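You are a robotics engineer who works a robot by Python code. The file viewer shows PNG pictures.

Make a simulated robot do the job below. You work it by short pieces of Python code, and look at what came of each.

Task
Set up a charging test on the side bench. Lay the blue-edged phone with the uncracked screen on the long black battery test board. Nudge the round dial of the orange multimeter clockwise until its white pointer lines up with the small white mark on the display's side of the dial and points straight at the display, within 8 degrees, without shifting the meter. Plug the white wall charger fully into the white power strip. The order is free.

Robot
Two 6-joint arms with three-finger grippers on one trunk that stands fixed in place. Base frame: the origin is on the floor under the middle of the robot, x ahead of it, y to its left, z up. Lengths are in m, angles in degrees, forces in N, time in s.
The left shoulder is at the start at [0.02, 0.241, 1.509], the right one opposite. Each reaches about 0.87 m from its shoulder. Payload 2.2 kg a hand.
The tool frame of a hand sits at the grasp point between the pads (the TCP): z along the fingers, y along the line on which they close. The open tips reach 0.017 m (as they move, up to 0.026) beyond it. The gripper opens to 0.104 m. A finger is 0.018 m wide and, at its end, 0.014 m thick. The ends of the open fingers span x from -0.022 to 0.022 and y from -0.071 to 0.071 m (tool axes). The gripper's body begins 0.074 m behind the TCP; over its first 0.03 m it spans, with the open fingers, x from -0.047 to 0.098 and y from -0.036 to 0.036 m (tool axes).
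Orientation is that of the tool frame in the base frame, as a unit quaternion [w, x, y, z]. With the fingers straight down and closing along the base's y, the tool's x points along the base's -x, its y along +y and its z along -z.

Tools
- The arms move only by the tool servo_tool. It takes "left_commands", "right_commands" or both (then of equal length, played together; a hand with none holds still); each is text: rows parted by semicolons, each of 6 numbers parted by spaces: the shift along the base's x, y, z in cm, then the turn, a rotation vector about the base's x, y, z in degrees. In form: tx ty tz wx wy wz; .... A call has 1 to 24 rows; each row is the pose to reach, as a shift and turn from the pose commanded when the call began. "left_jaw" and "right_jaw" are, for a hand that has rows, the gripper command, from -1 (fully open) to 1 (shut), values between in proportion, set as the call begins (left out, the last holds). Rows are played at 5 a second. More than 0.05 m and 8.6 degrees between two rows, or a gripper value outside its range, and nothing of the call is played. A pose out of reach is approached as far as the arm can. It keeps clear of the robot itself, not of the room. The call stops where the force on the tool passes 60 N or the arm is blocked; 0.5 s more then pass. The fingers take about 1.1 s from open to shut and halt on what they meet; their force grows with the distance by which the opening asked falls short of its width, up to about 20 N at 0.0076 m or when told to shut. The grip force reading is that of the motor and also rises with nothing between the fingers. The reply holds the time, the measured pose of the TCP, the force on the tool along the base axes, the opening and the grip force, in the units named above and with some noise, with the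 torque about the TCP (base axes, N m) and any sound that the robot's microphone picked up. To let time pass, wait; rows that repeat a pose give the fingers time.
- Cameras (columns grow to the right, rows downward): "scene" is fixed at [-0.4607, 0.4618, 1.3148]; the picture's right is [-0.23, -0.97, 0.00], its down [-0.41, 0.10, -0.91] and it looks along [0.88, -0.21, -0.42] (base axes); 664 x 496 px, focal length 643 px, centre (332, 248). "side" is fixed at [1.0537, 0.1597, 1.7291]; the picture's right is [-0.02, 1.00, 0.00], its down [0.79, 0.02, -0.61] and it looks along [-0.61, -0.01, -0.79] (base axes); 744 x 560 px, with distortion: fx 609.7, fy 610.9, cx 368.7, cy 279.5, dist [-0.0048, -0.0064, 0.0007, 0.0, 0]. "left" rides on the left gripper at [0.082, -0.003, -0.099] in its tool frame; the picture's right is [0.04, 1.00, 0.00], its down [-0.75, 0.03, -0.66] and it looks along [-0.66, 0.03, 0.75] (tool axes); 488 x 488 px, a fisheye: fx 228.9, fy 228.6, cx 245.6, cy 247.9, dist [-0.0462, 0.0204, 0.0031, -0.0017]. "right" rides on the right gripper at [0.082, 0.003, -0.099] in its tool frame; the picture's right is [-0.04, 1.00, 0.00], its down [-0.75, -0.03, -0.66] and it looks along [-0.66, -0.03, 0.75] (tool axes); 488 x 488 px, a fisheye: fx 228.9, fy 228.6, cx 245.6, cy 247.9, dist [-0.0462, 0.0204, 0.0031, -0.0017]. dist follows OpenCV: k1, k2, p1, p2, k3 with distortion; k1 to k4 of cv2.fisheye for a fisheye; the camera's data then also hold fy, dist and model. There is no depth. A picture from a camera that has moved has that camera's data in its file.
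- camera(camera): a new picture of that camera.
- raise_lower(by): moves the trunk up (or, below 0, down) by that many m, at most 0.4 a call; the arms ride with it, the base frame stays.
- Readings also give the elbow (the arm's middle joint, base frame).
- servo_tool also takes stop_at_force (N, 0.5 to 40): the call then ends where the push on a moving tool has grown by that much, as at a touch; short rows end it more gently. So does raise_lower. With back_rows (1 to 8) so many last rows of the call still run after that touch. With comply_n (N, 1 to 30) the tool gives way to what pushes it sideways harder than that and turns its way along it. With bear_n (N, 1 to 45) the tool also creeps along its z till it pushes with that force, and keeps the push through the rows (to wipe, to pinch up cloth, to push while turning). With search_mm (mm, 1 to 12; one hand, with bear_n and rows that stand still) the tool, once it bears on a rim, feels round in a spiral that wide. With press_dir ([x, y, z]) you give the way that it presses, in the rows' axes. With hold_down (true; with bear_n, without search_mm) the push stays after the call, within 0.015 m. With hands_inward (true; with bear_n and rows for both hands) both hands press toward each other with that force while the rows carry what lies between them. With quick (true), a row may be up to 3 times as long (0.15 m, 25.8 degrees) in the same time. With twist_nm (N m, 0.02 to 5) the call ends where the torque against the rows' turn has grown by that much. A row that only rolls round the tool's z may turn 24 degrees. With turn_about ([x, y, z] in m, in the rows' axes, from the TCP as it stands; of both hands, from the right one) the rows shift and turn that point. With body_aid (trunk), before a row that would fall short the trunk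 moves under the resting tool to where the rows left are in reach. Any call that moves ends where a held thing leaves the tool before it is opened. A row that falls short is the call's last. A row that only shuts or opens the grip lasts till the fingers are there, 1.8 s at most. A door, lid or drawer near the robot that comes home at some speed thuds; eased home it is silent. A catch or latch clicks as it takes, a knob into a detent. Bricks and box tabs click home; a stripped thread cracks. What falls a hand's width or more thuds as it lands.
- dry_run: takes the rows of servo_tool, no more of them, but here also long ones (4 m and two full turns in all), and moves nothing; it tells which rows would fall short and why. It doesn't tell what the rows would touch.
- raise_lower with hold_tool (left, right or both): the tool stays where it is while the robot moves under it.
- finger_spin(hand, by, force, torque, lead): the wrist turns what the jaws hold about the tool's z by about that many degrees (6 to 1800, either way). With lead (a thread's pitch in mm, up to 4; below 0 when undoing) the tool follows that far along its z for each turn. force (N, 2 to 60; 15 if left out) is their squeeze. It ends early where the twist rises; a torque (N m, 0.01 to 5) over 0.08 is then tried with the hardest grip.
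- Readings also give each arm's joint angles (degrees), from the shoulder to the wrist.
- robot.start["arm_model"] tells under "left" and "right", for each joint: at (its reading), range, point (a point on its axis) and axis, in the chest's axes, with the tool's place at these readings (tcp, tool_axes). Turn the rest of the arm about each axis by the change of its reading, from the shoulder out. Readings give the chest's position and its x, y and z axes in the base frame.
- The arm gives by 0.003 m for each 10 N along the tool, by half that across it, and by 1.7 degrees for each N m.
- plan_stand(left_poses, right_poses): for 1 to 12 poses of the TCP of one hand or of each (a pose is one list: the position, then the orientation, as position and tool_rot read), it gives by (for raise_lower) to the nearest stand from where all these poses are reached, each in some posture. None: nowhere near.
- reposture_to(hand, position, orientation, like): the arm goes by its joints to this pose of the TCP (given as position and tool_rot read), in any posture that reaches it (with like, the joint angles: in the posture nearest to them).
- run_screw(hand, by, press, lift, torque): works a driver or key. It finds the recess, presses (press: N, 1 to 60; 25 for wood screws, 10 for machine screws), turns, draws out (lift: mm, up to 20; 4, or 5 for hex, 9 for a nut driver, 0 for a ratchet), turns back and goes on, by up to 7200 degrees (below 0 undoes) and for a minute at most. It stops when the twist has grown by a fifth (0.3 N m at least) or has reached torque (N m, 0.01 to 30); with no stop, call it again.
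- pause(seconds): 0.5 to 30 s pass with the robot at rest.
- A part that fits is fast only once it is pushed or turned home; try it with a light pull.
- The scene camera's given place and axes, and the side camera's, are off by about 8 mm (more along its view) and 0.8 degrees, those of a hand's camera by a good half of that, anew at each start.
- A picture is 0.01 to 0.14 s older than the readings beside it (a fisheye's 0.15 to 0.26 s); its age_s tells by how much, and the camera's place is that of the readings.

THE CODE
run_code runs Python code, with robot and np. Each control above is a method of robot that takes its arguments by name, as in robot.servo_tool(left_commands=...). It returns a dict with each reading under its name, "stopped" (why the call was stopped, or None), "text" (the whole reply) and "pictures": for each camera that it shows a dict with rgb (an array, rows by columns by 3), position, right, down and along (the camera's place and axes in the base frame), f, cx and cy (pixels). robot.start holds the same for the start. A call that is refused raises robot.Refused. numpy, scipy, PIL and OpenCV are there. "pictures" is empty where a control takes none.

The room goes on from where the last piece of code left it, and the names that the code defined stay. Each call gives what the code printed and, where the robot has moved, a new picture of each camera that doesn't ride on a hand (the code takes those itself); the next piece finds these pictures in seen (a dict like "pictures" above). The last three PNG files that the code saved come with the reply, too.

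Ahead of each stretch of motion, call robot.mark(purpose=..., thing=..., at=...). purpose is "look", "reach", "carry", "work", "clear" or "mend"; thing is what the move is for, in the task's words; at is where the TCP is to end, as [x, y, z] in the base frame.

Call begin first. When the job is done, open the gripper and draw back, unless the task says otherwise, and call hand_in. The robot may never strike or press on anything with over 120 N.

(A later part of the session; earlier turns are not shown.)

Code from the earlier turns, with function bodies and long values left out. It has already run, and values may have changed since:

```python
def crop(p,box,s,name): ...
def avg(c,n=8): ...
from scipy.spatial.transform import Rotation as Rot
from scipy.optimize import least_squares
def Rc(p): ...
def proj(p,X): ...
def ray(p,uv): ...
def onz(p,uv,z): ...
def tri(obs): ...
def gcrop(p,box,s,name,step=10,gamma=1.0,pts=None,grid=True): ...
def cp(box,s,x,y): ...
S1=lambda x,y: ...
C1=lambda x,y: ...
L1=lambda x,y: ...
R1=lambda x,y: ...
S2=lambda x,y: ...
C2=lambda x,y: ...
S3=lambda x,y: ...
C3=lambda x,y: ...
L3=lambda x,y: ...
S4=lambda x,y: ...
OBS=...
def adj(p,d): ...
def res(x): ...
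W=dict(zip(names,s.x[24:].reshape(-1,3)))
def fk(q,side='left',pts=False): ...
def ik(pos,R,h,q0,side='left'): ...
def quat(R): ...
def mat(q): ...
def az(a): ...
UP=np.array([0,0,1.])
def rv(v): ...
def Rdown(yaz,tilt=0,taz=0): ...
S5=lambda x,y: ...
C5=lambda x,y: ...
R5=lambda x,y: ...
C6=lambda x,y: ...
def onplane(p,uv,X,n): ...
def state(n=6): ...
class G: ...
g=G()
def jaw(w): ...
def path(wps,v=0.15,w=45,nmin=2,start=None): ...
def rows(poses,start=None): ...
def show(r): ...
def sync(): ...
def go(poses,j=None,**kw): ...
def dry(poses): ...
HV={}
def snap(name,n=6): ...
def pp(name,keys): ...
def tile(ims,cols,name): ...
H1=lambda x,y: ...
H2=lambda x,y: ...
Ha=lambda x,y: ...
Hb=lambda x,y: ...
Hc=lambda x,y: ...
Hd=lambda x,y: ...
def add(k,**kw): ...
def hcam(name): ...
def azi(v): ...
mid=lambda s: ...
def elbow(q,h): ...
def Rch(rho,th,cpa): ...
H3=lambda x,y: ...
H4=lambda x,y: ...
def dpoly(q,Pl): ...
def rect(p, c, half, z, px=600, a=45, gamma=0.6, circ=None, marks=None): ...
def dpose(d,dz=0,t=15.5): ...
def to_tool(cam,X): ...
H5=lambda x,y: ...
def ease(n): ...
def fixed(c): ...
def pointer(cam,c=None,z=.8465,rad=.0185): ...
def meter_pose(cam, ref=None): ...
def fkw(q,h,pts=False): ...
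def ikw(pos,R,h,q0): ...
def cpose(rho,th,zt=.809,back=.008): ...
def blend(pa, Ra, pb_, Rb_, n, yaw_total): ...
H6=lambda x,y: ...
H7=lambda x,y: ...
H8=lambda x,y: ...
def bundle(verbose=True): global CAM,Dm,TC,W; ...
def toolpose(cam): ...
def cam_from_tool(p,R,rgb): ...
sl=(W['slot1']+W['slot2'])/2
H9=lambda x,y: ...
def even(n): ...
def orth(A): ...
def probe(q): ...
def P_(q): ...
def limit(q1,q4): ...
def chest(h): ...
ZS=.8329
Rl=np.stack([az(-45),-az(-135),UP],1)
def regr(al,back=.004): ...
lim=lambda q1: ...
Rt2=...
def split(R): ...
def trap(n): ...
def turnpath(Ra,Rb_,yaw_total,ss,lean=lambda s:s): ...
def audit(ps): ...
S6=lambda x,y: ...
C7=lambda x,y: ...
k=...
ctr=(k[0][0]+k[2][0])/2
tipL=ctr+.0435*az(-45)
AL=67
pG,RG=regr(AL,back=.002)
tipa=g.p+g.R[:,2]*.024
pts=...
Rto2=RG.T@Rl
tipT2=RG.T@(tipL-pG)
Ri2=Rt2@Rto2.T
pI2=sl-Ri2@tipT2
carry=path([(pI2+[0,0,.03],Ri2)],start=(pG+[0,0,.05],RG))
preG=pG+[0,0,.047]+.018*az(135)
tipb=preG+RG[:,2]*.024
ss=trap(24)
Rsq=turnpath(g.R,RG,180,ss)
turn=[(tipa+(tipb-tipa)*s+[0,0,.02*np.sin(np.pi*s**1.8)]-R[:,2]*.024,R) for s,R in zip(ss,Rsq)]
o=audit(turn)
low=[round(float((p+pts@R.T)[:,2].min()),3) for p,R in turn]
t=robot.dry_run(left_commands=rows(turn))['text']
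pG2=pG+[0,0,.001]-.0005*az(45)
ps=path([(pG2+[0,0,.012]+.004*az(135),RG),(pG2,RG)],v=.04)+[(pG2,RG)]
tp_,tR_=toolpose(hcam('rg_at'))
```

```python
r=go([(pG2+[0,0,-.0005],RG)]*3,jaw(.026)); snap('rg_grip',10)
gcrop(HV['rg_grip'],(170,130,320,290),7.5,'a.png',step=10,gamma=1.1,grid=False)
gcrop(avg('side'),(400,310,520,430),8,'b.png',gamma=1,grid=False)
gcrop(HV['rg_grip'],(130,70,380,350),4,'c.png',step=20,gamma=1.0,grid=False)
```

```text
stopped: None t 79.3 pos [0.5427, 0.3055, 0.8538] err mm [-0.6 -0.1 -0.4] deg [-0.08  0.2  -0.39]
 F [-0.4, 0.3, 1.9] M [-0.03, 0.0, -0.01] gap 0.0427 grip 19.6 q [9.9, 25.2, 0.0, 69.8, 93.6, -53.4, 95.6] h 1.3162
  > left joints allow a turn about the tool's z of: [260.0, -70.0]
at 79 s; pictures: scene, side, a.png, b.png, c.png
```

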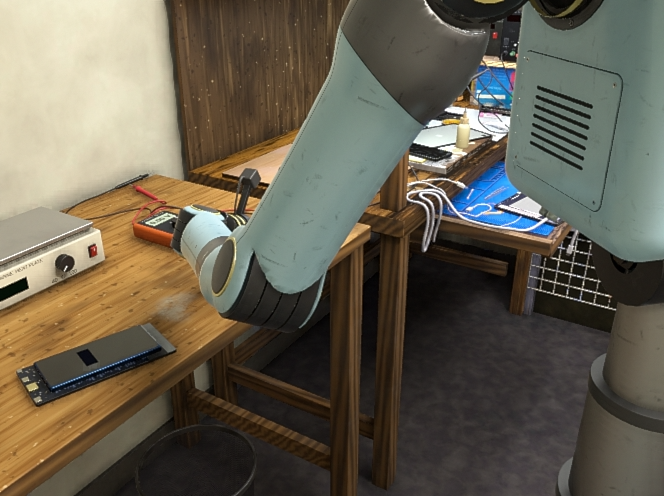

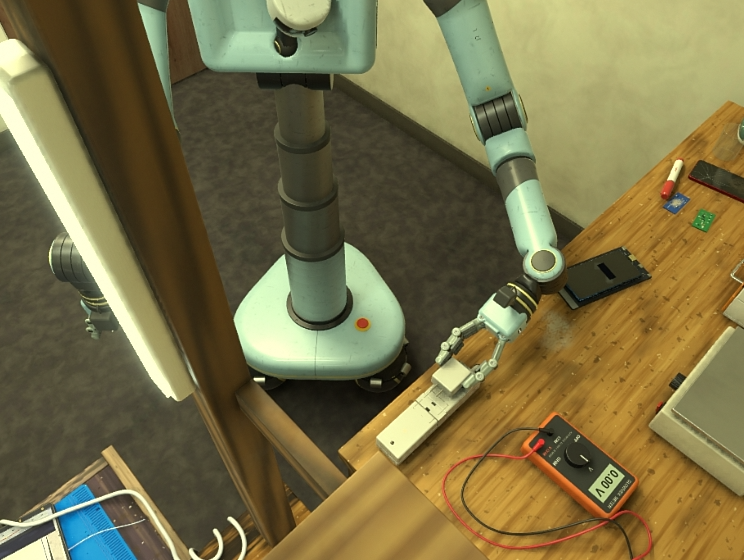

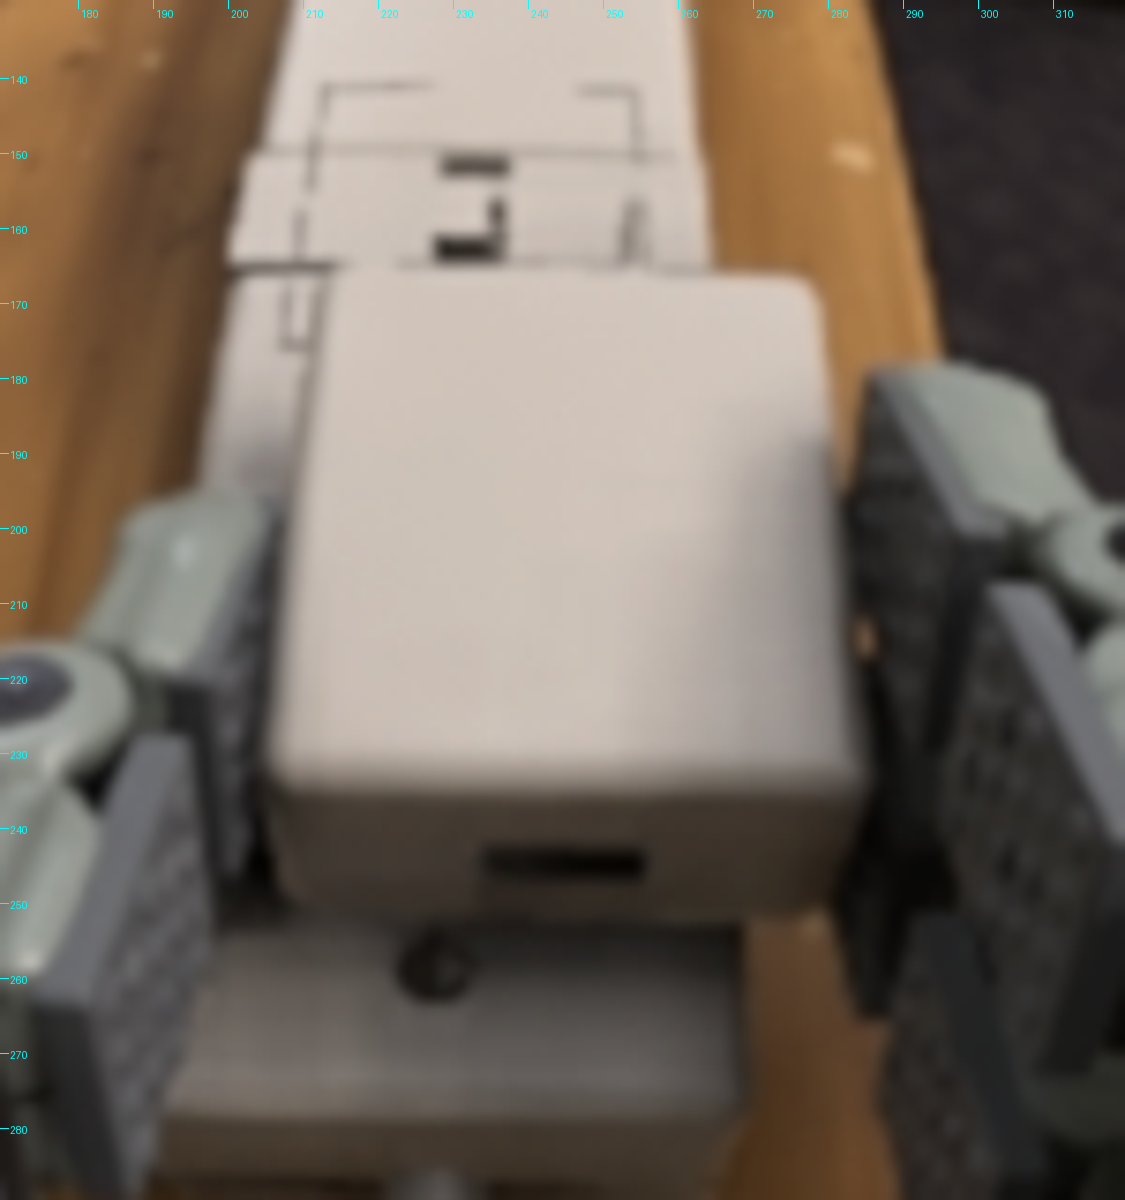

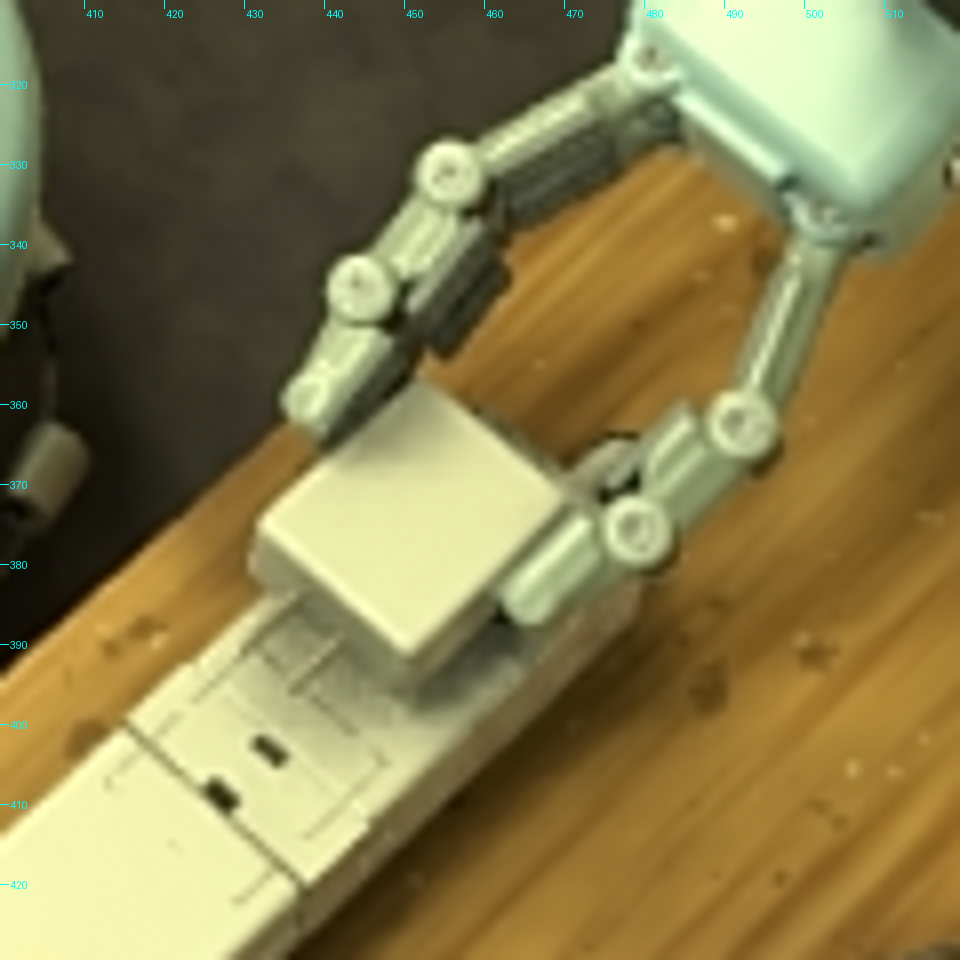

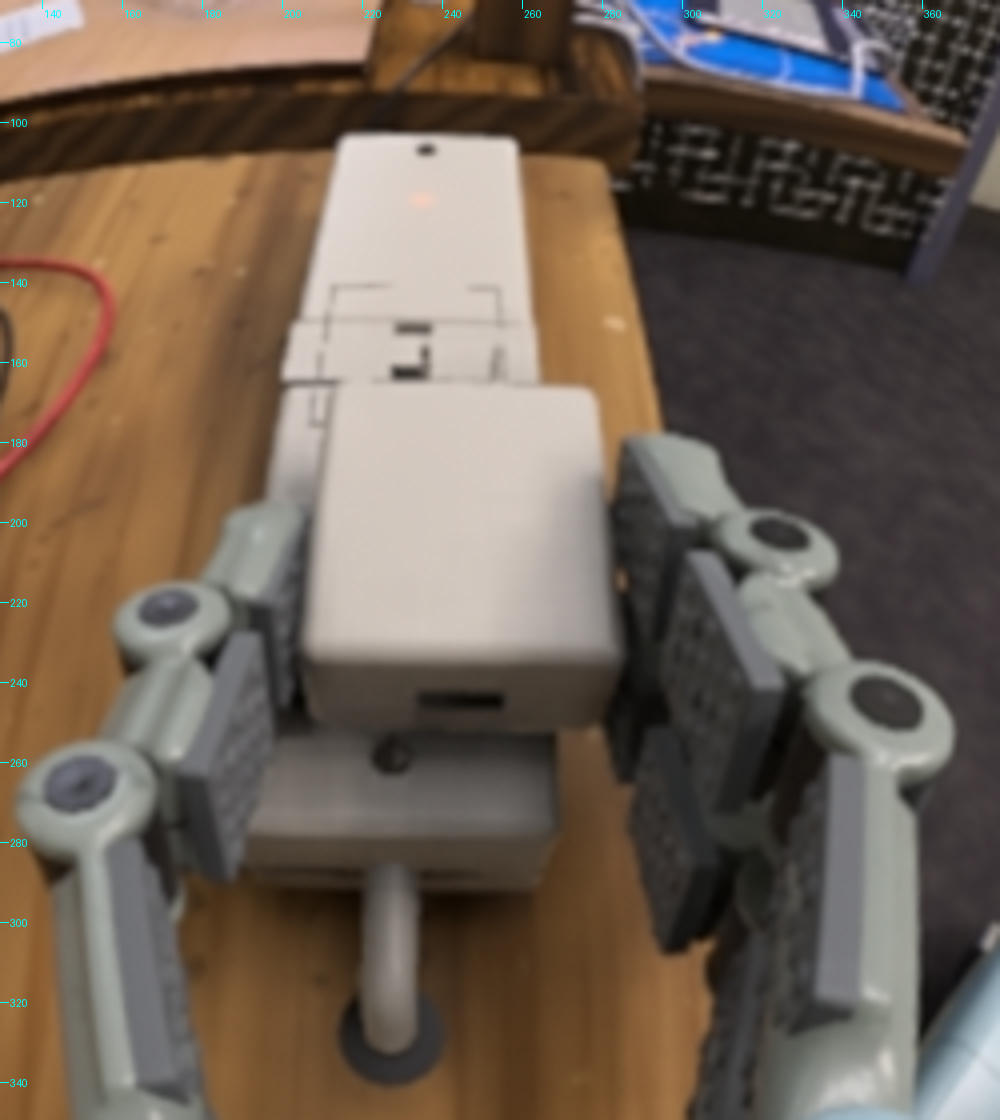

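```python
Ha_=lambda x,y:cp((170,130),7.5,x,y); Hc_=lambda x,y:cp((130,70),4,x,y); Hs_=lambda x,y:cp((90,70),4,x,y)
add('screwA',rg_grip=Ha_(435,966),rg_hi=Hs_(566,768),set_at=Hs_(685,415)); add('screwB',rg_grip=Hc_(427,150),rg_hi=Hs_(588,248),set_at=Hs_(629,1095))
add('slot2',rg_grip=Ha_(475,166),rg_hi=Hs_(579,423),set_at=Hs_(648,883))
add('sp1',rg_grip=Ha_(852,156),rg_hi=Hs_(747,398),set_at=Hs_(443,907))
add('led',rg_grip=Hc_(421,199),rg_hi=Hs_(585,298),set_at=Hs_(635,1036),ch_lo=H6(1254,250),ch_over=H7(1118,297),ph_hi=H1(168,497),side=S1(238,514))
add('grom',rg_grip=Hc_(391,1036),rg_hi=Hs_(564,977),set_at=Hs_(693,177),ph_lo=H2(733,505),ph_hi=H1(802,386))
bundle()
for k in ['screwA','screwB','slot1','slot2','sp1','sp5','led','grom']: print(k,W[k],'maxres %.1f'%max(np.linalg.norm(proj(CAM[c],W[k])[0]-uv) for c,uv in OBS[k].items()))
sl=(W['slot1']+W['slot2'])/2; ZS=sl[2]; print(sl,(W['screwA']+W['screwB'])/2)
cam=CAM['rg_grip']
def sn(X): return np.round([(X-sl)@az(135)*1000,(X-sl)@az(45)*1000,(X[2]-ZS)*1000],1)
usb=onz(cam,Ha_(563,864),ZS+.0111); pr=[onz(cam,Ha_(*a),ZS+.0143) for a in [(498,197),(634,199)]]
print('usb',sn(usb),'prong tips',[sn(x) for x in pr])
print('edges',[sn(onz(cam,Ha_(*a),ZS+.021)) for a in [(325,300),(268,740),(822,320),(864,760),(680,272),(780,274)]])
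tipL=np.mean(pr,0); tipL[2]=ZS+.0111; yaw=azi(tipL-usb); print(yaw,np.linalg.norm(tipL-usb))
```

```text
rms 0.6622245513395941 TC [ 0.0714 -0.0024 -0.0941]
side [ 0.2 -3.7  1.2] [-0.05  0.36 -0.05]
scene [ 6.4 -4.   5.4] [-0.66 -0.14 -0.04]
left [ 0.5  4.6 10.9] [0.16 0.27 0.25]
right [-0.9  1.6 -0.2] [-0.64 -0.19 -0.17]
start [ 0.2 -0.3 -0.3] [-0.06  0.05 -0.01]
ph_hi [-0.3 -0.1  0.4] [ 0.04  0.07 -0.07]
ph_lo [-0.   1.   1.2] [ 0.01 -0.04  0.  ]
ph_at [ 0.9  0.6 -0.7] [-0.01 -0.    0.01]
bd_hi [ 0.9 -0.1 -0.8] [ 0.02 -0.    0.04]
bd_at [-0.3  0.5  0.6] [-0.02 -0.   -0.01]
dial_pre [-1.  -0.1 -0.6] [-0.02 -0.08  0.05]
dial_pre2 [ 1.   0.6 -1.7] [-0.01 -0.03  0.05]
dial_lo [-0.6  0.4 -0.4] [ 0.03  0.1  -0.26]
dial_at [ 0.3  0.5 -0.4] [-0.02  0.    0.01]
ch_over [ 1.3 -0.5  1. ] [0.01 0.05 0.05]
ch_lo [-1.  -2.7  1.3] [ 0.04 -0.08  0.05]
set_at [-0.2 -0.5  0.7] [ 0.02  0.01 -0.03]
rg_hi [-0.3 -0.2  0.6] [-0.04  0.02  0.06]
rg_grip [-0.6  0.3 -0.4] [ 0.04 -0.01 -0.01]
screwA [0.5459 0.3163 0.8338] maxres 0.5
screwB [0.67   0.1923 0.8338] maxres 0.4
slot1 [0.6029 0.2592 0.8333] maxres 0.3
slot2 [0.613  0.2493 0.8335] maxres 0.5
sp1 [0.6081 0.1808 0.8016] maxres 0.3
sp5 [0.4236 0.4105 0.8015] maxres 0.5
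led [0.6503 0.2122 0.834 ] maxres 0.3
grom [0.5197 0.3426 0.8028] maxres 0.3
[0.608  0.2543 0.8334] [0.6079 0.2543 0.8338]
usb [84.  -9.5 11.1] prong tips [array([15. , -2.9, 14.3]), array([ 14.6, -15.8,  14.3])]
edges [array([36.6, 11. , 21. ]), array([79.9, 11.2, 21. ]), array([ 37.1, -30.7,  21. ]), array([ 80.4, -30. ,  21. ]), array([ 32.1, -18.9,  21. ]), array([ 31.6, -27.5,  21. ])]
-44.8848368300905 0.06916456062575259
at 79 s; pictures: none, as the robot has not moved
```

```python
tp_,tR_=toolpose(cam)
Rl=np.stack([az(yaw),-az(yaw-90),UP],1); Rto2=tR_.T@Rl; tipT2=tR_.T@(tipL-tp_); print(tipT2)
Ri2=Rt2@Rto2.T; pI2=sl-Ri2@tipT2; print(pI2,Ri2[:,2])
cT=tipT2-.0435*Rto2[:,0]
c0=g.p+g.R@cT; c1=pI2+[0,0,.007]+Ri2@cT
from scipy.spatial.transform import Slerp
sp=Slerp([0,1],Rot.from_matrix([g.R,Ri2]))
ps=[(g.p+[0,0,dz],g.R) for dz in (.004,.014)]
for s in trap(18):
    R=sp(s).as_matrix(); c=c0+(c1-c0)*s; c[2]=c0[2]+.014+(c1[2]+.010-c0[2]-.014)*(1-(1-s)**3)
    ps.append((c-R@cT,R))
ps+=[(pI2+[0,0,dz],Ri2) for dz in (.011,.007,.007)]
cpts=np.array([cT+Rto2@[a,b,c] for a in(-.0255,.0255) for b in(-.021,.021) for c in(-.011,.011)]+[tipT2+Rto2@[0,b,0] for b in(-.007,.007)])
fpts=np.array([[x,y,z] for x in(-.024,.024) for y in(.021,.04) for z in(.026,-.04)]+[[x,y,z] for x in(-.011,.011) for y in(-.021,-.04) for z in(.026,-.04)]+[[x,y,-.074] for x in(-.05,.098) for y in(-.036,.036)])
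print([round(float((p+cpts@R.T)[:,2].min()-ZS)*1000) for p,R in ps]); print([round(float((p+fpts@R.T)[:,2].min()-ZS)*1000) for p,R in ps])
o=audit(ps); t=robot.dry_run(left_commands=rows(ps+[(pI2-[0,0,.03],Ri2)]))['text']; print(t)
if t.startswith('every'):
    robot.mark(purpose='carry',thing='white wall charger to the socket of the white power strip',at=(pI2+[0,0,.007]).tolist())
    r=go(ps); snap('in_hi',10)
    cam=hcam('in_hi')
    gcrop(HV['in_hi'],(190,120,300,200),11,'a.png',step=10,gamma=1.3,grid=False,pts=proj(cam,[W['slot1'],W['slot2']]))
    gcrop(HV['in_hi'],(100,90,400,300),4.2,'b.png',step=20,gamma=1.0,grid=False)
    gcrop(avg('side'),(395,350,475,430),12,'c.png',gamma=1.1,grid=False)
```

```text
[0.0185 0.0001 0.0648]
[0.6026 0.2479 0.9002] [ 0.2684  0.2841 -0.9205]
[5, 15, 17, 19, 20, 22, 23, 23, 24, 24, 25, 23, 22, 20, 19, 18, 17, 17, 17, 17, 11, 7, 7]
[-7, 3, 4, 8, 11, 15, 18, 22, 26, 29, 33, 37, 41, 46, 48, 48, 49, 49, 50, 51, 45, 41, 41]
min [  9.1  -6.6  70.8 -22.9 -96.1  44.4   0.    0.    0. ]
max [ 34.1  26.1  78.4  92.6 -52.8 100.8   0.   10.    7.2]
every row is in reach
stopped: None t 84.1 pos [0.6029, 0.2483, 0.9065] err mm [ 0.3  0.4 -0.7] deg [0.14 0.22 0.01]
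 F [-0.4, 0.7, -0.1] M [0.02, 0.0, 0.01] gap 0.0427 grip 20.0 q [33.6, -6.6, 0.0, 72.9, -23.1, -90.2, 44.8] h 1.3161
  > left joints allow a turn about the tool's z of: [210.0, -120.0]
at 84 s; pictures: scene, side, a.png, b.png, c.png
```

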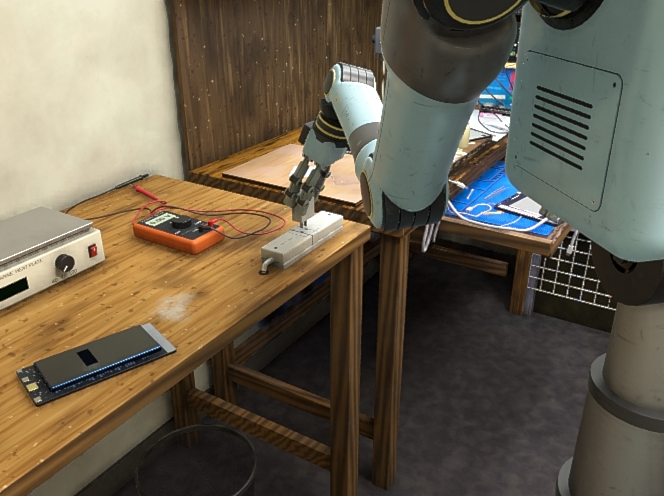

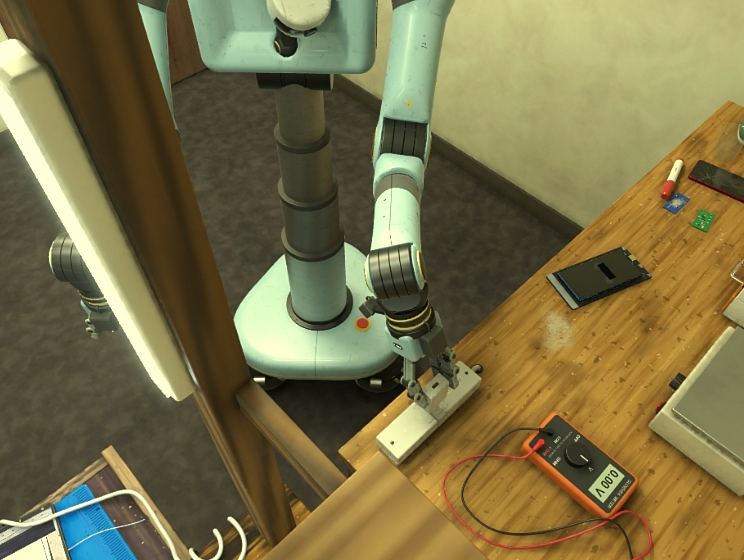

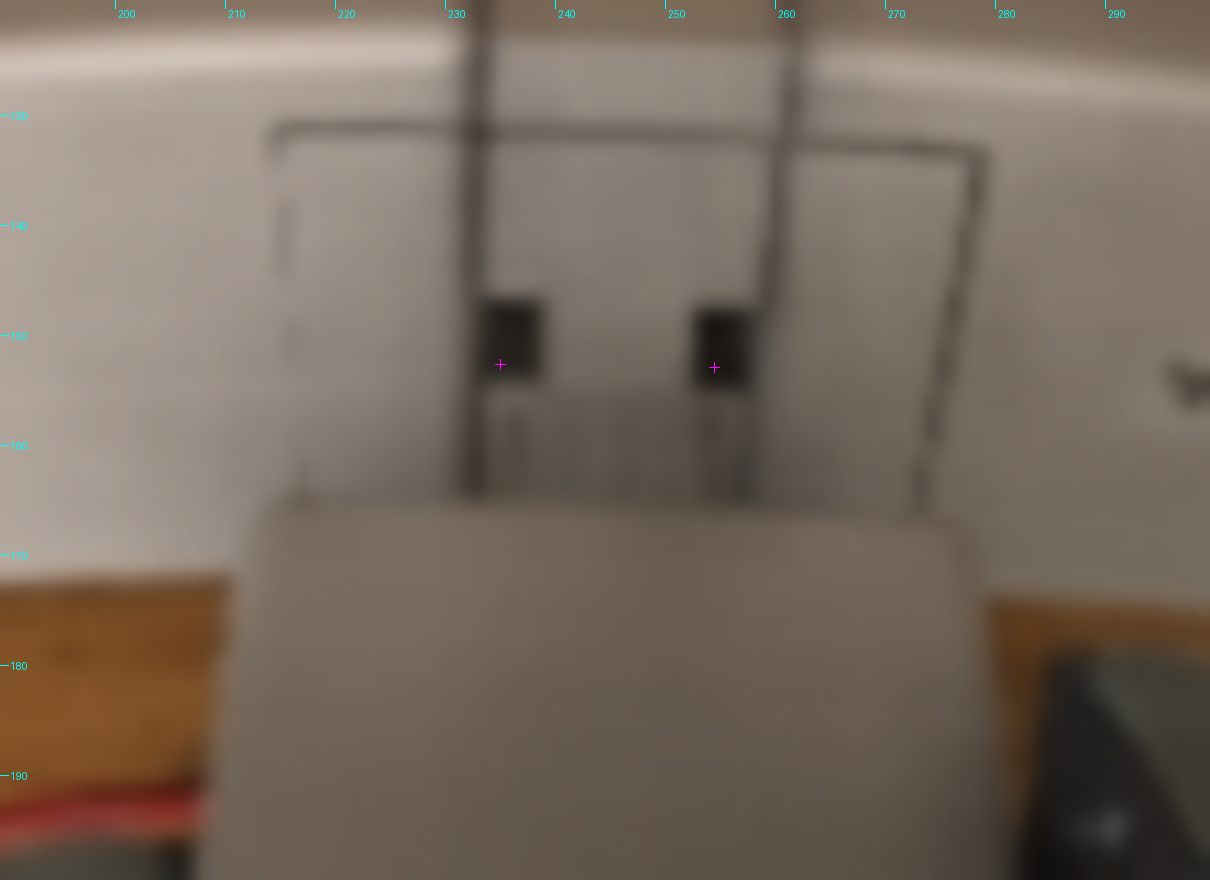

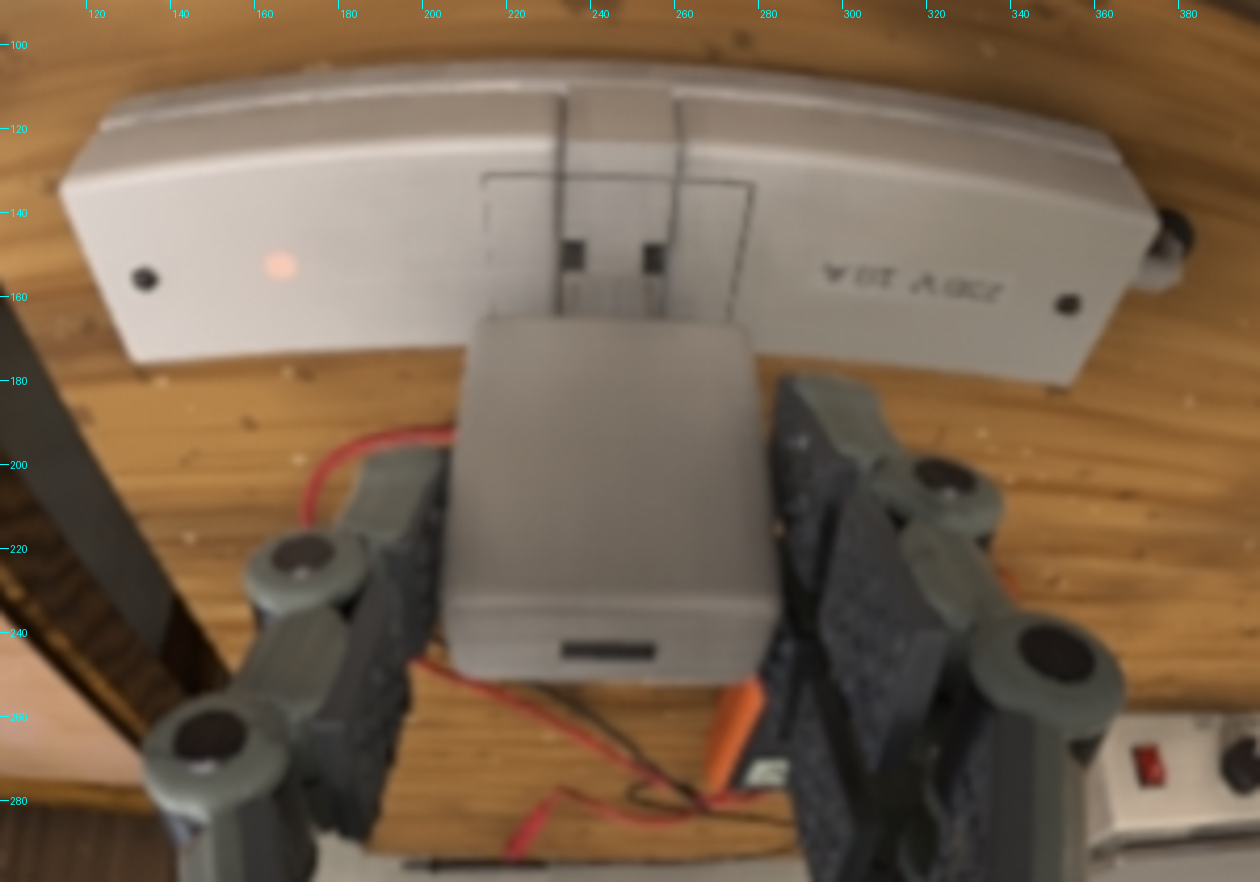

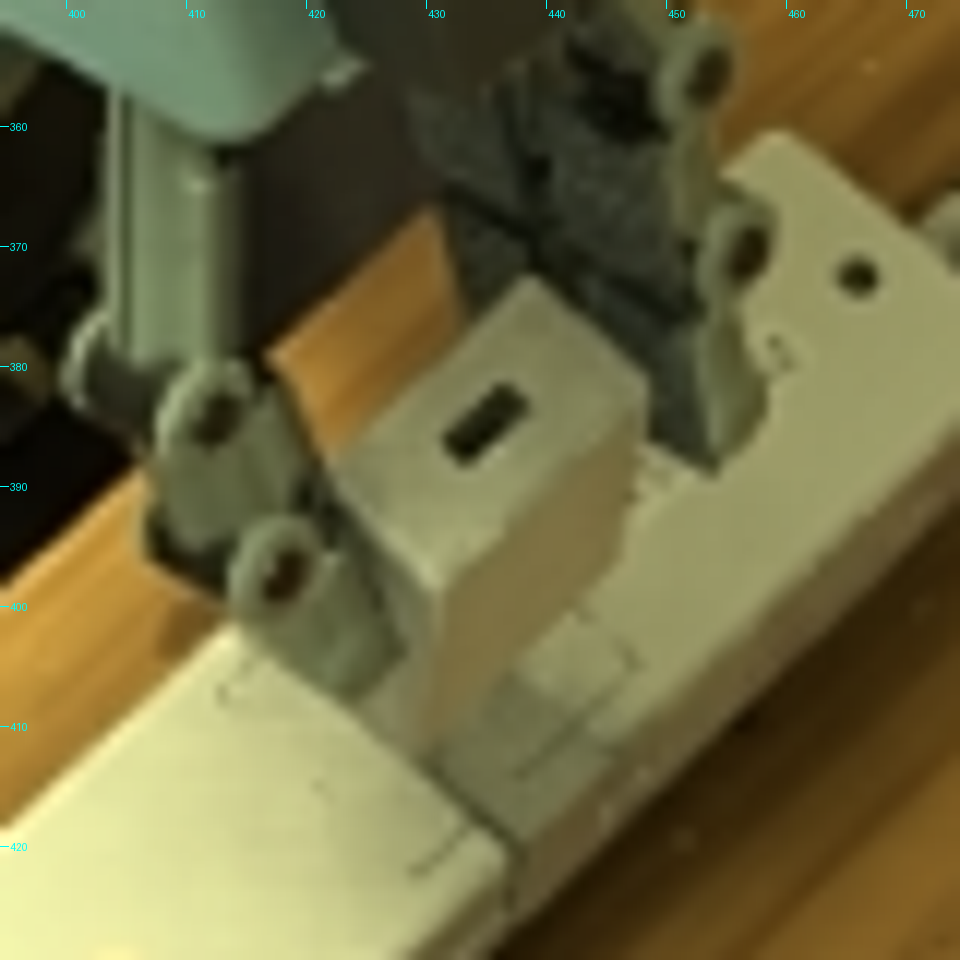

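```python
Hi_=lambda x,y:cp((100,90),4.2,x,y); Hj_=lambda x,y:cp((190,120),11,x,y)
def resect(name,obs):
    c0=adj(HV[name],Dm); X=np.array([W[k] for k in obs]); uv=np.array(list(obs.values()))
    s=least_squares(lambda d:np.r_[(proj(adj(c0,d),X)-uv).ravel()/.3,d[:3]/.0012,d[3:]/np.radians(.15)],np.zeros(6),x_scale=.001)
    print((s.x[:3]*1000).round(1),np.degrees(s.x[3:]).round(2),(s.fun[:-6]*.3).round(1)); return adj(c0,s.x)
cam=resect('in_hi',dict(screwB=Hi_(145,279),screwA=Hi_(1068,304),led=Hi_(281,266),slot2=Hj_(511,340),slot1=Hj_(722,350)))
tp_,tR_=toolpose(cam); tip=tp_+tR_@tipT2; print('tip',sn(tip),'rot err',np.degrees(Rot.from_matrix(tR_@Rto2@Rt2.T).as_rotvec()))
print('slot corners',[sn(onz(cam,Hj_(*a),ZS)) for a in [(480,298),(543,298),(543,382),(693,308),(693,391),(752,391)]])
print('side cam usb',sn(onz(CAM['side'],cp((395,350),12,486,424),tip[2]+.0691)))
sc=fixed('scene')
gcrop(sc,(275,180,335,245),15,'a.png',gamma=1.1,grid=False,pts=proj(sc,[tip+a*az(135)+b*az(45) for a in(-.0064,.0064) for b in(-.003,.003)]))
```

```text
[-0.5  1.7 -0.3] [-0.07 -0.05  0.05] [-0.1  0.  -0.   0.4  0.   0.2 -0.1  0.1  0.1 -0.5]
tip [-0.5  2.4  7.1] rot err [0.3484 0.0857 0.1269]
slot corners [array([-9.1, -3.6,  0. ]), array([-5. , -3.7,  0. ]), array([-4.8,  3.8,  0. ]), array([ 4.9, -3.3,  0. ]), array([5.4, 4.2, 0. ]), array([9.4, 4. , 0. ])]
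side cam usb [-1.4  2.3 76.2]
at 84 s; pictures: a.png
```

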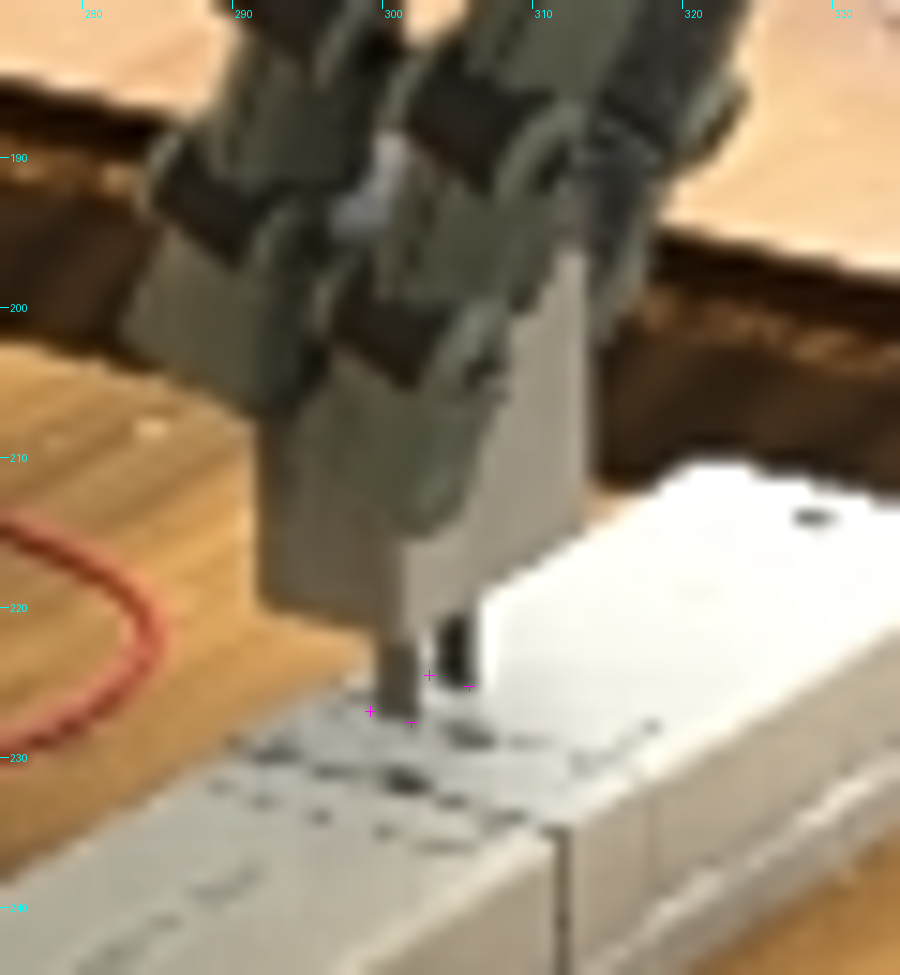

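```python
Rin=rv([-.3,-.08,-.12])@Ri2
pin=(pI2+Ri2@tipT2)-Rin@tipT2-.0018*az(45)+.0005*az(135)
robot.mark(purpose='work',thing='white wall charger into the white power strip',at=(pin-[0,0,.0175]).tolist())
r=go([(pin+[0,0,dz],Rin) for dz in (.005,.003,.0015,0,-.0015,-.003,-.0045,-.006,-.006)],stop_at_force=5)
snap('in_1',10)
gcrop(HV['in_1'],(190,120,300,200),11,'a.png',step=10,gamma=1.1,grid=False)
gcrop(HV['in_1'],(100,90,400,300),4.2,'b.png',step=20,gamma=1.0,grid=False)
gcrop(fixed('scene'),(275,180,335,245),15,'c.png',gamma=1.1,grid=False)
print('depth',(pI2[2]-g.mp[2])*1000)
```

```text
stopped: None t 86.1 pos [0.6016, 0.2463, 0.8944] err mm [ 0.7 -1.   0.1] deg [0.48 0.16 0.27]
 F [0.9, -0.7, 2.1] M [-0.03, -0.09, -0.05] gap 0.0427 grip 19.1 q [32.7, -6.6, 0.0, 72.3, -23.1, -88.5, 45.4] h 1.3162
  > left joints allow a turn about the tool's z of: [210.0, -120.0]
depth 5.8313088433725735
at 86 s; pictures: scene, side, a.png, b.png, c.png
```

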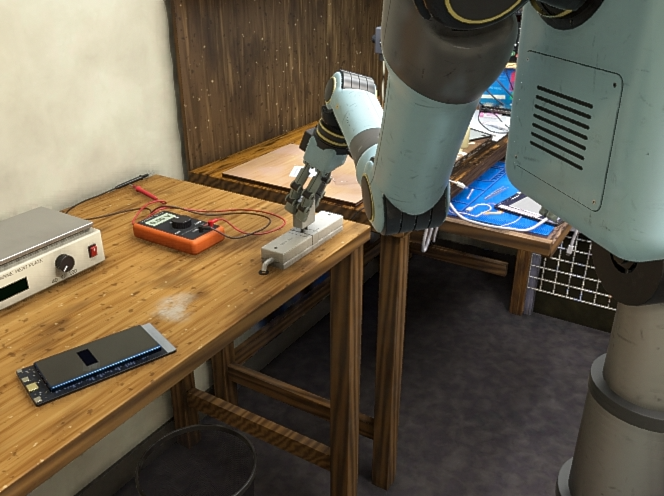

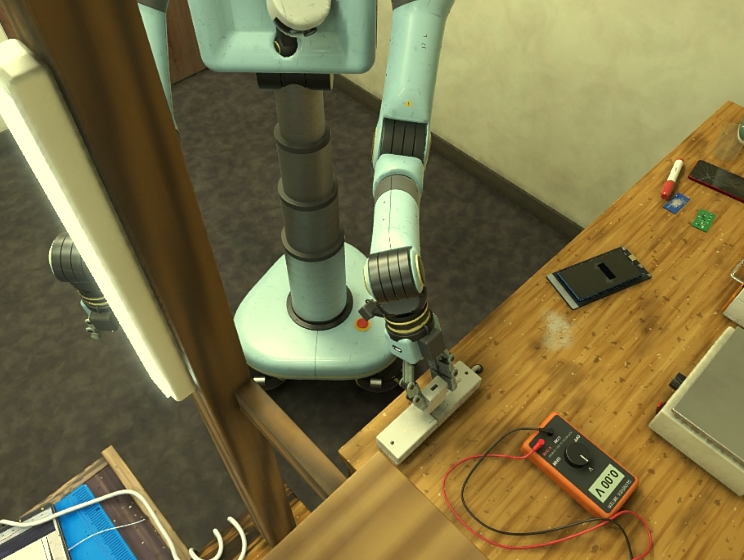

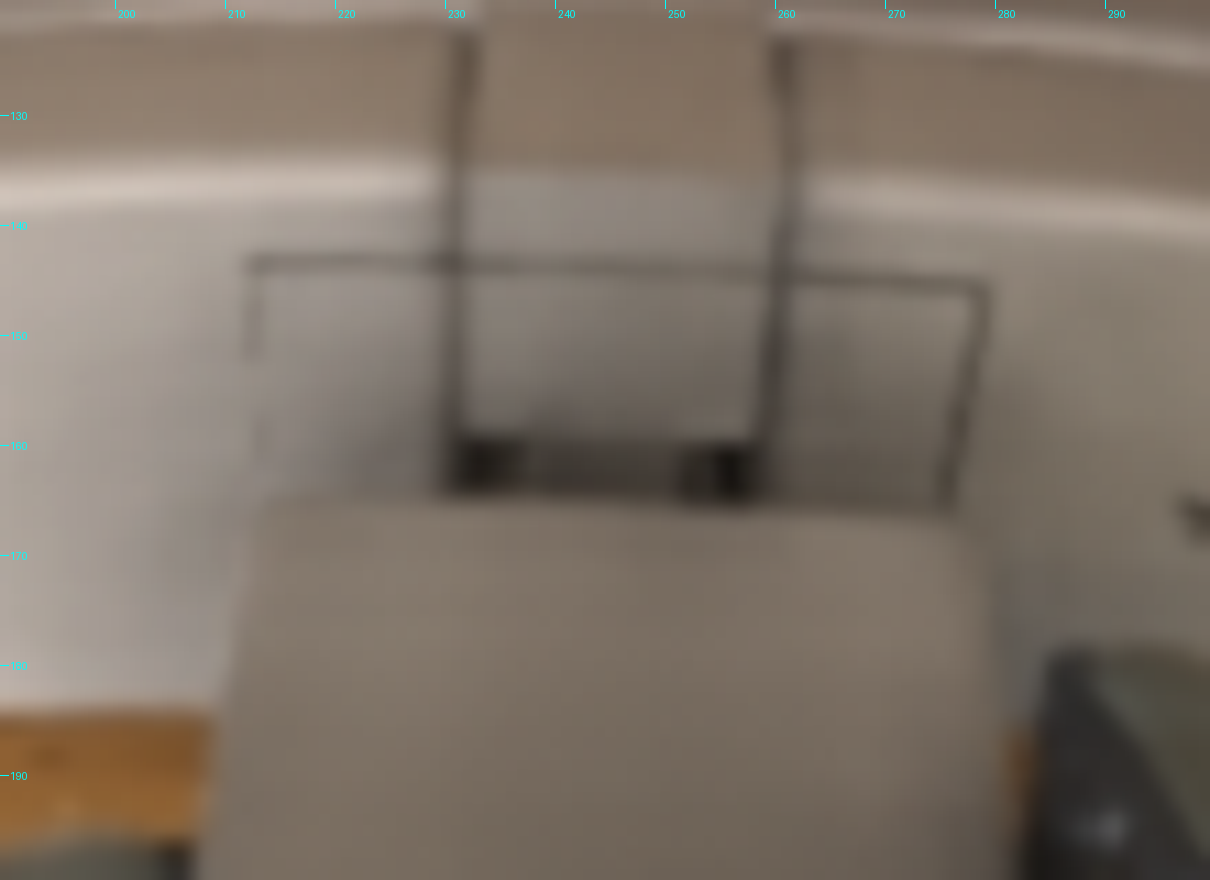

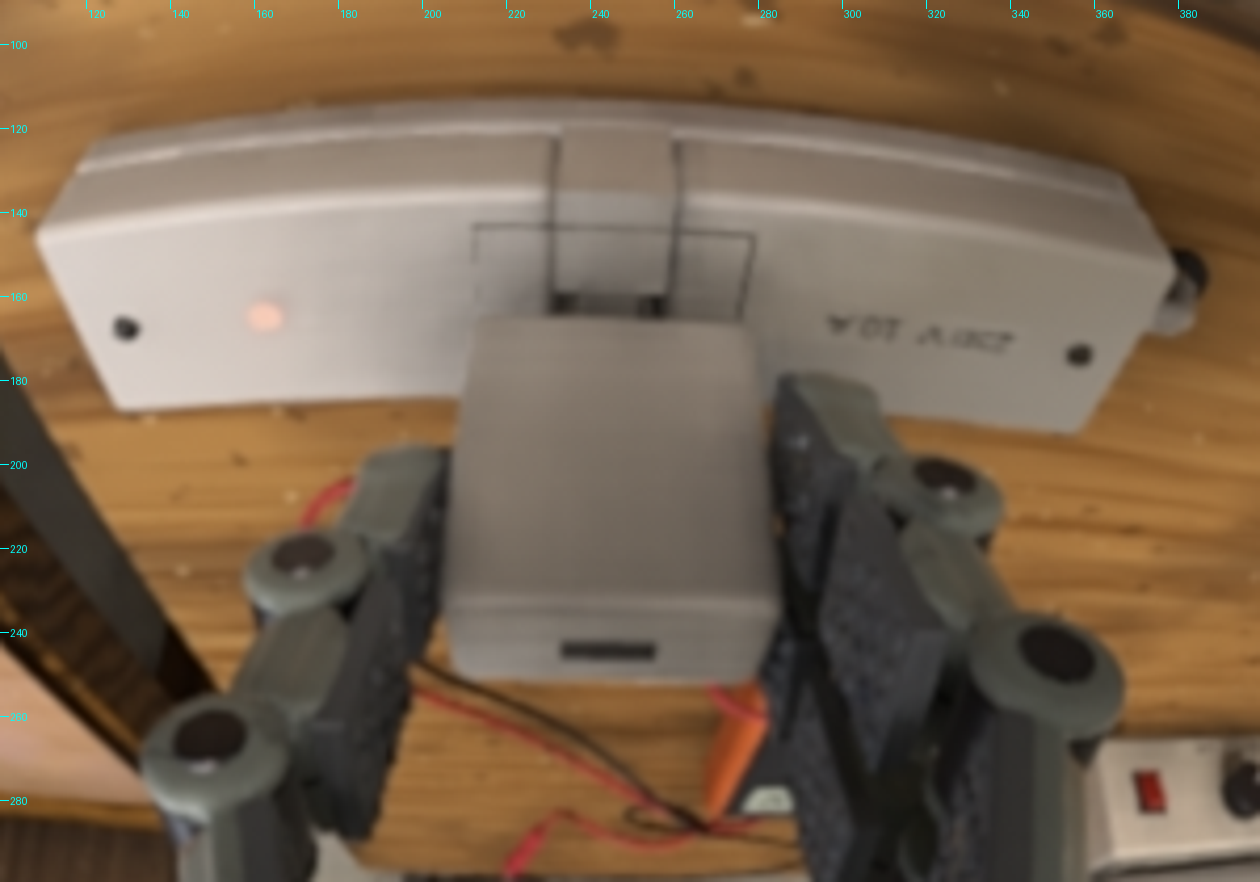

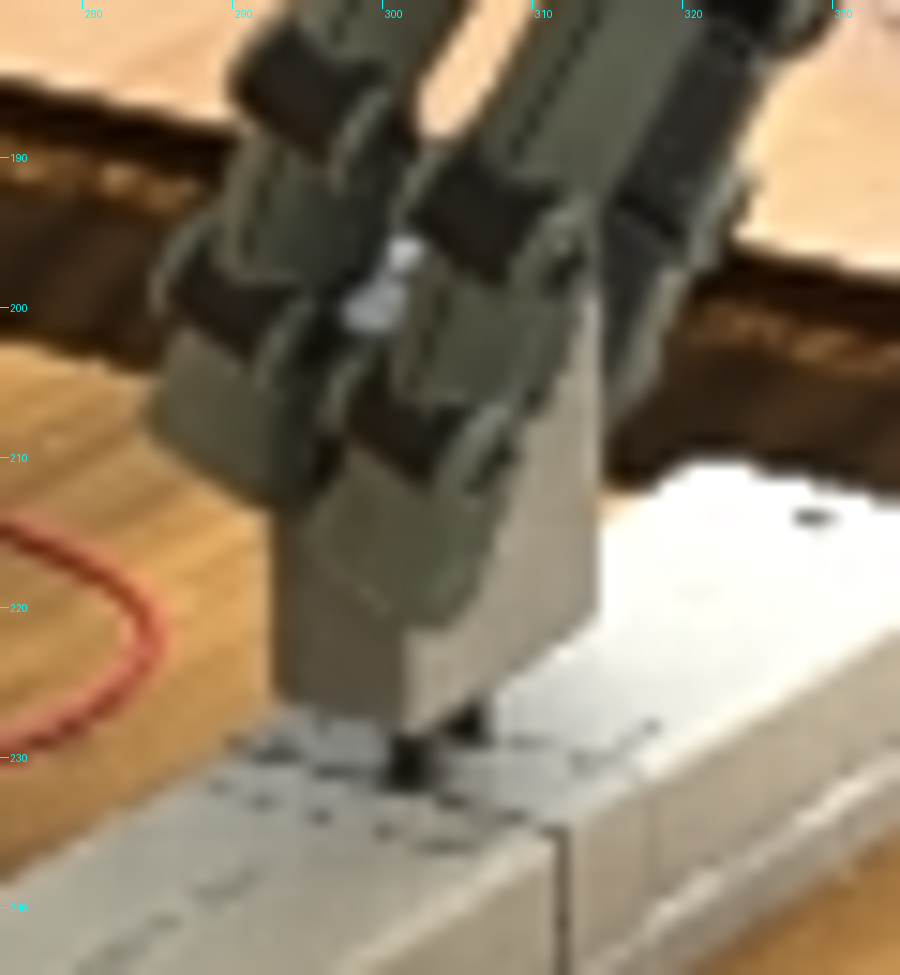

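```python
r=go([(pin+[0,0,-dz/1000],Rin) for dz in (8,10,12,14,16,17.5,19,20.5,22,23,24,24,24)],stop_at_force=22)
snap('in_2',10)
gcrop(HV['in_2'],(100,90,400,300),4.2,'b.png',step=20,gamma=1.0,grid=False)
gcrop(fixed('scene'),(275,180,335,245),15,'c.png',gamma=1.1,grid=False)
print('depth',(pI2[2]-g.mp[2])*1000,(pI2[2]-toolpose(hcam('in_2'))[0][2])*1000)
```

```text
stopped: None t 88.9 pos [0.6015, 0.2483, 0.8837] err mm [0.6 1.  7.4] deg [ 0.52 -0.18  0.12]
 F [0.4, -0.1, 12.7] M [0.13, 0.05, 0.04] gap 0.0427 grip 19.9 q [32.4, -6.5, 0.0, 70.5, -23.2, -86.3, 46.3] h 1.3158
  > left joints allow a turn about the tool's z of: [210.0, -120.0]
  > heard: snap
depth 16.531308843372507 17.50319408868617
at 89 s; pictures: scene, side, b.png, c.png
```

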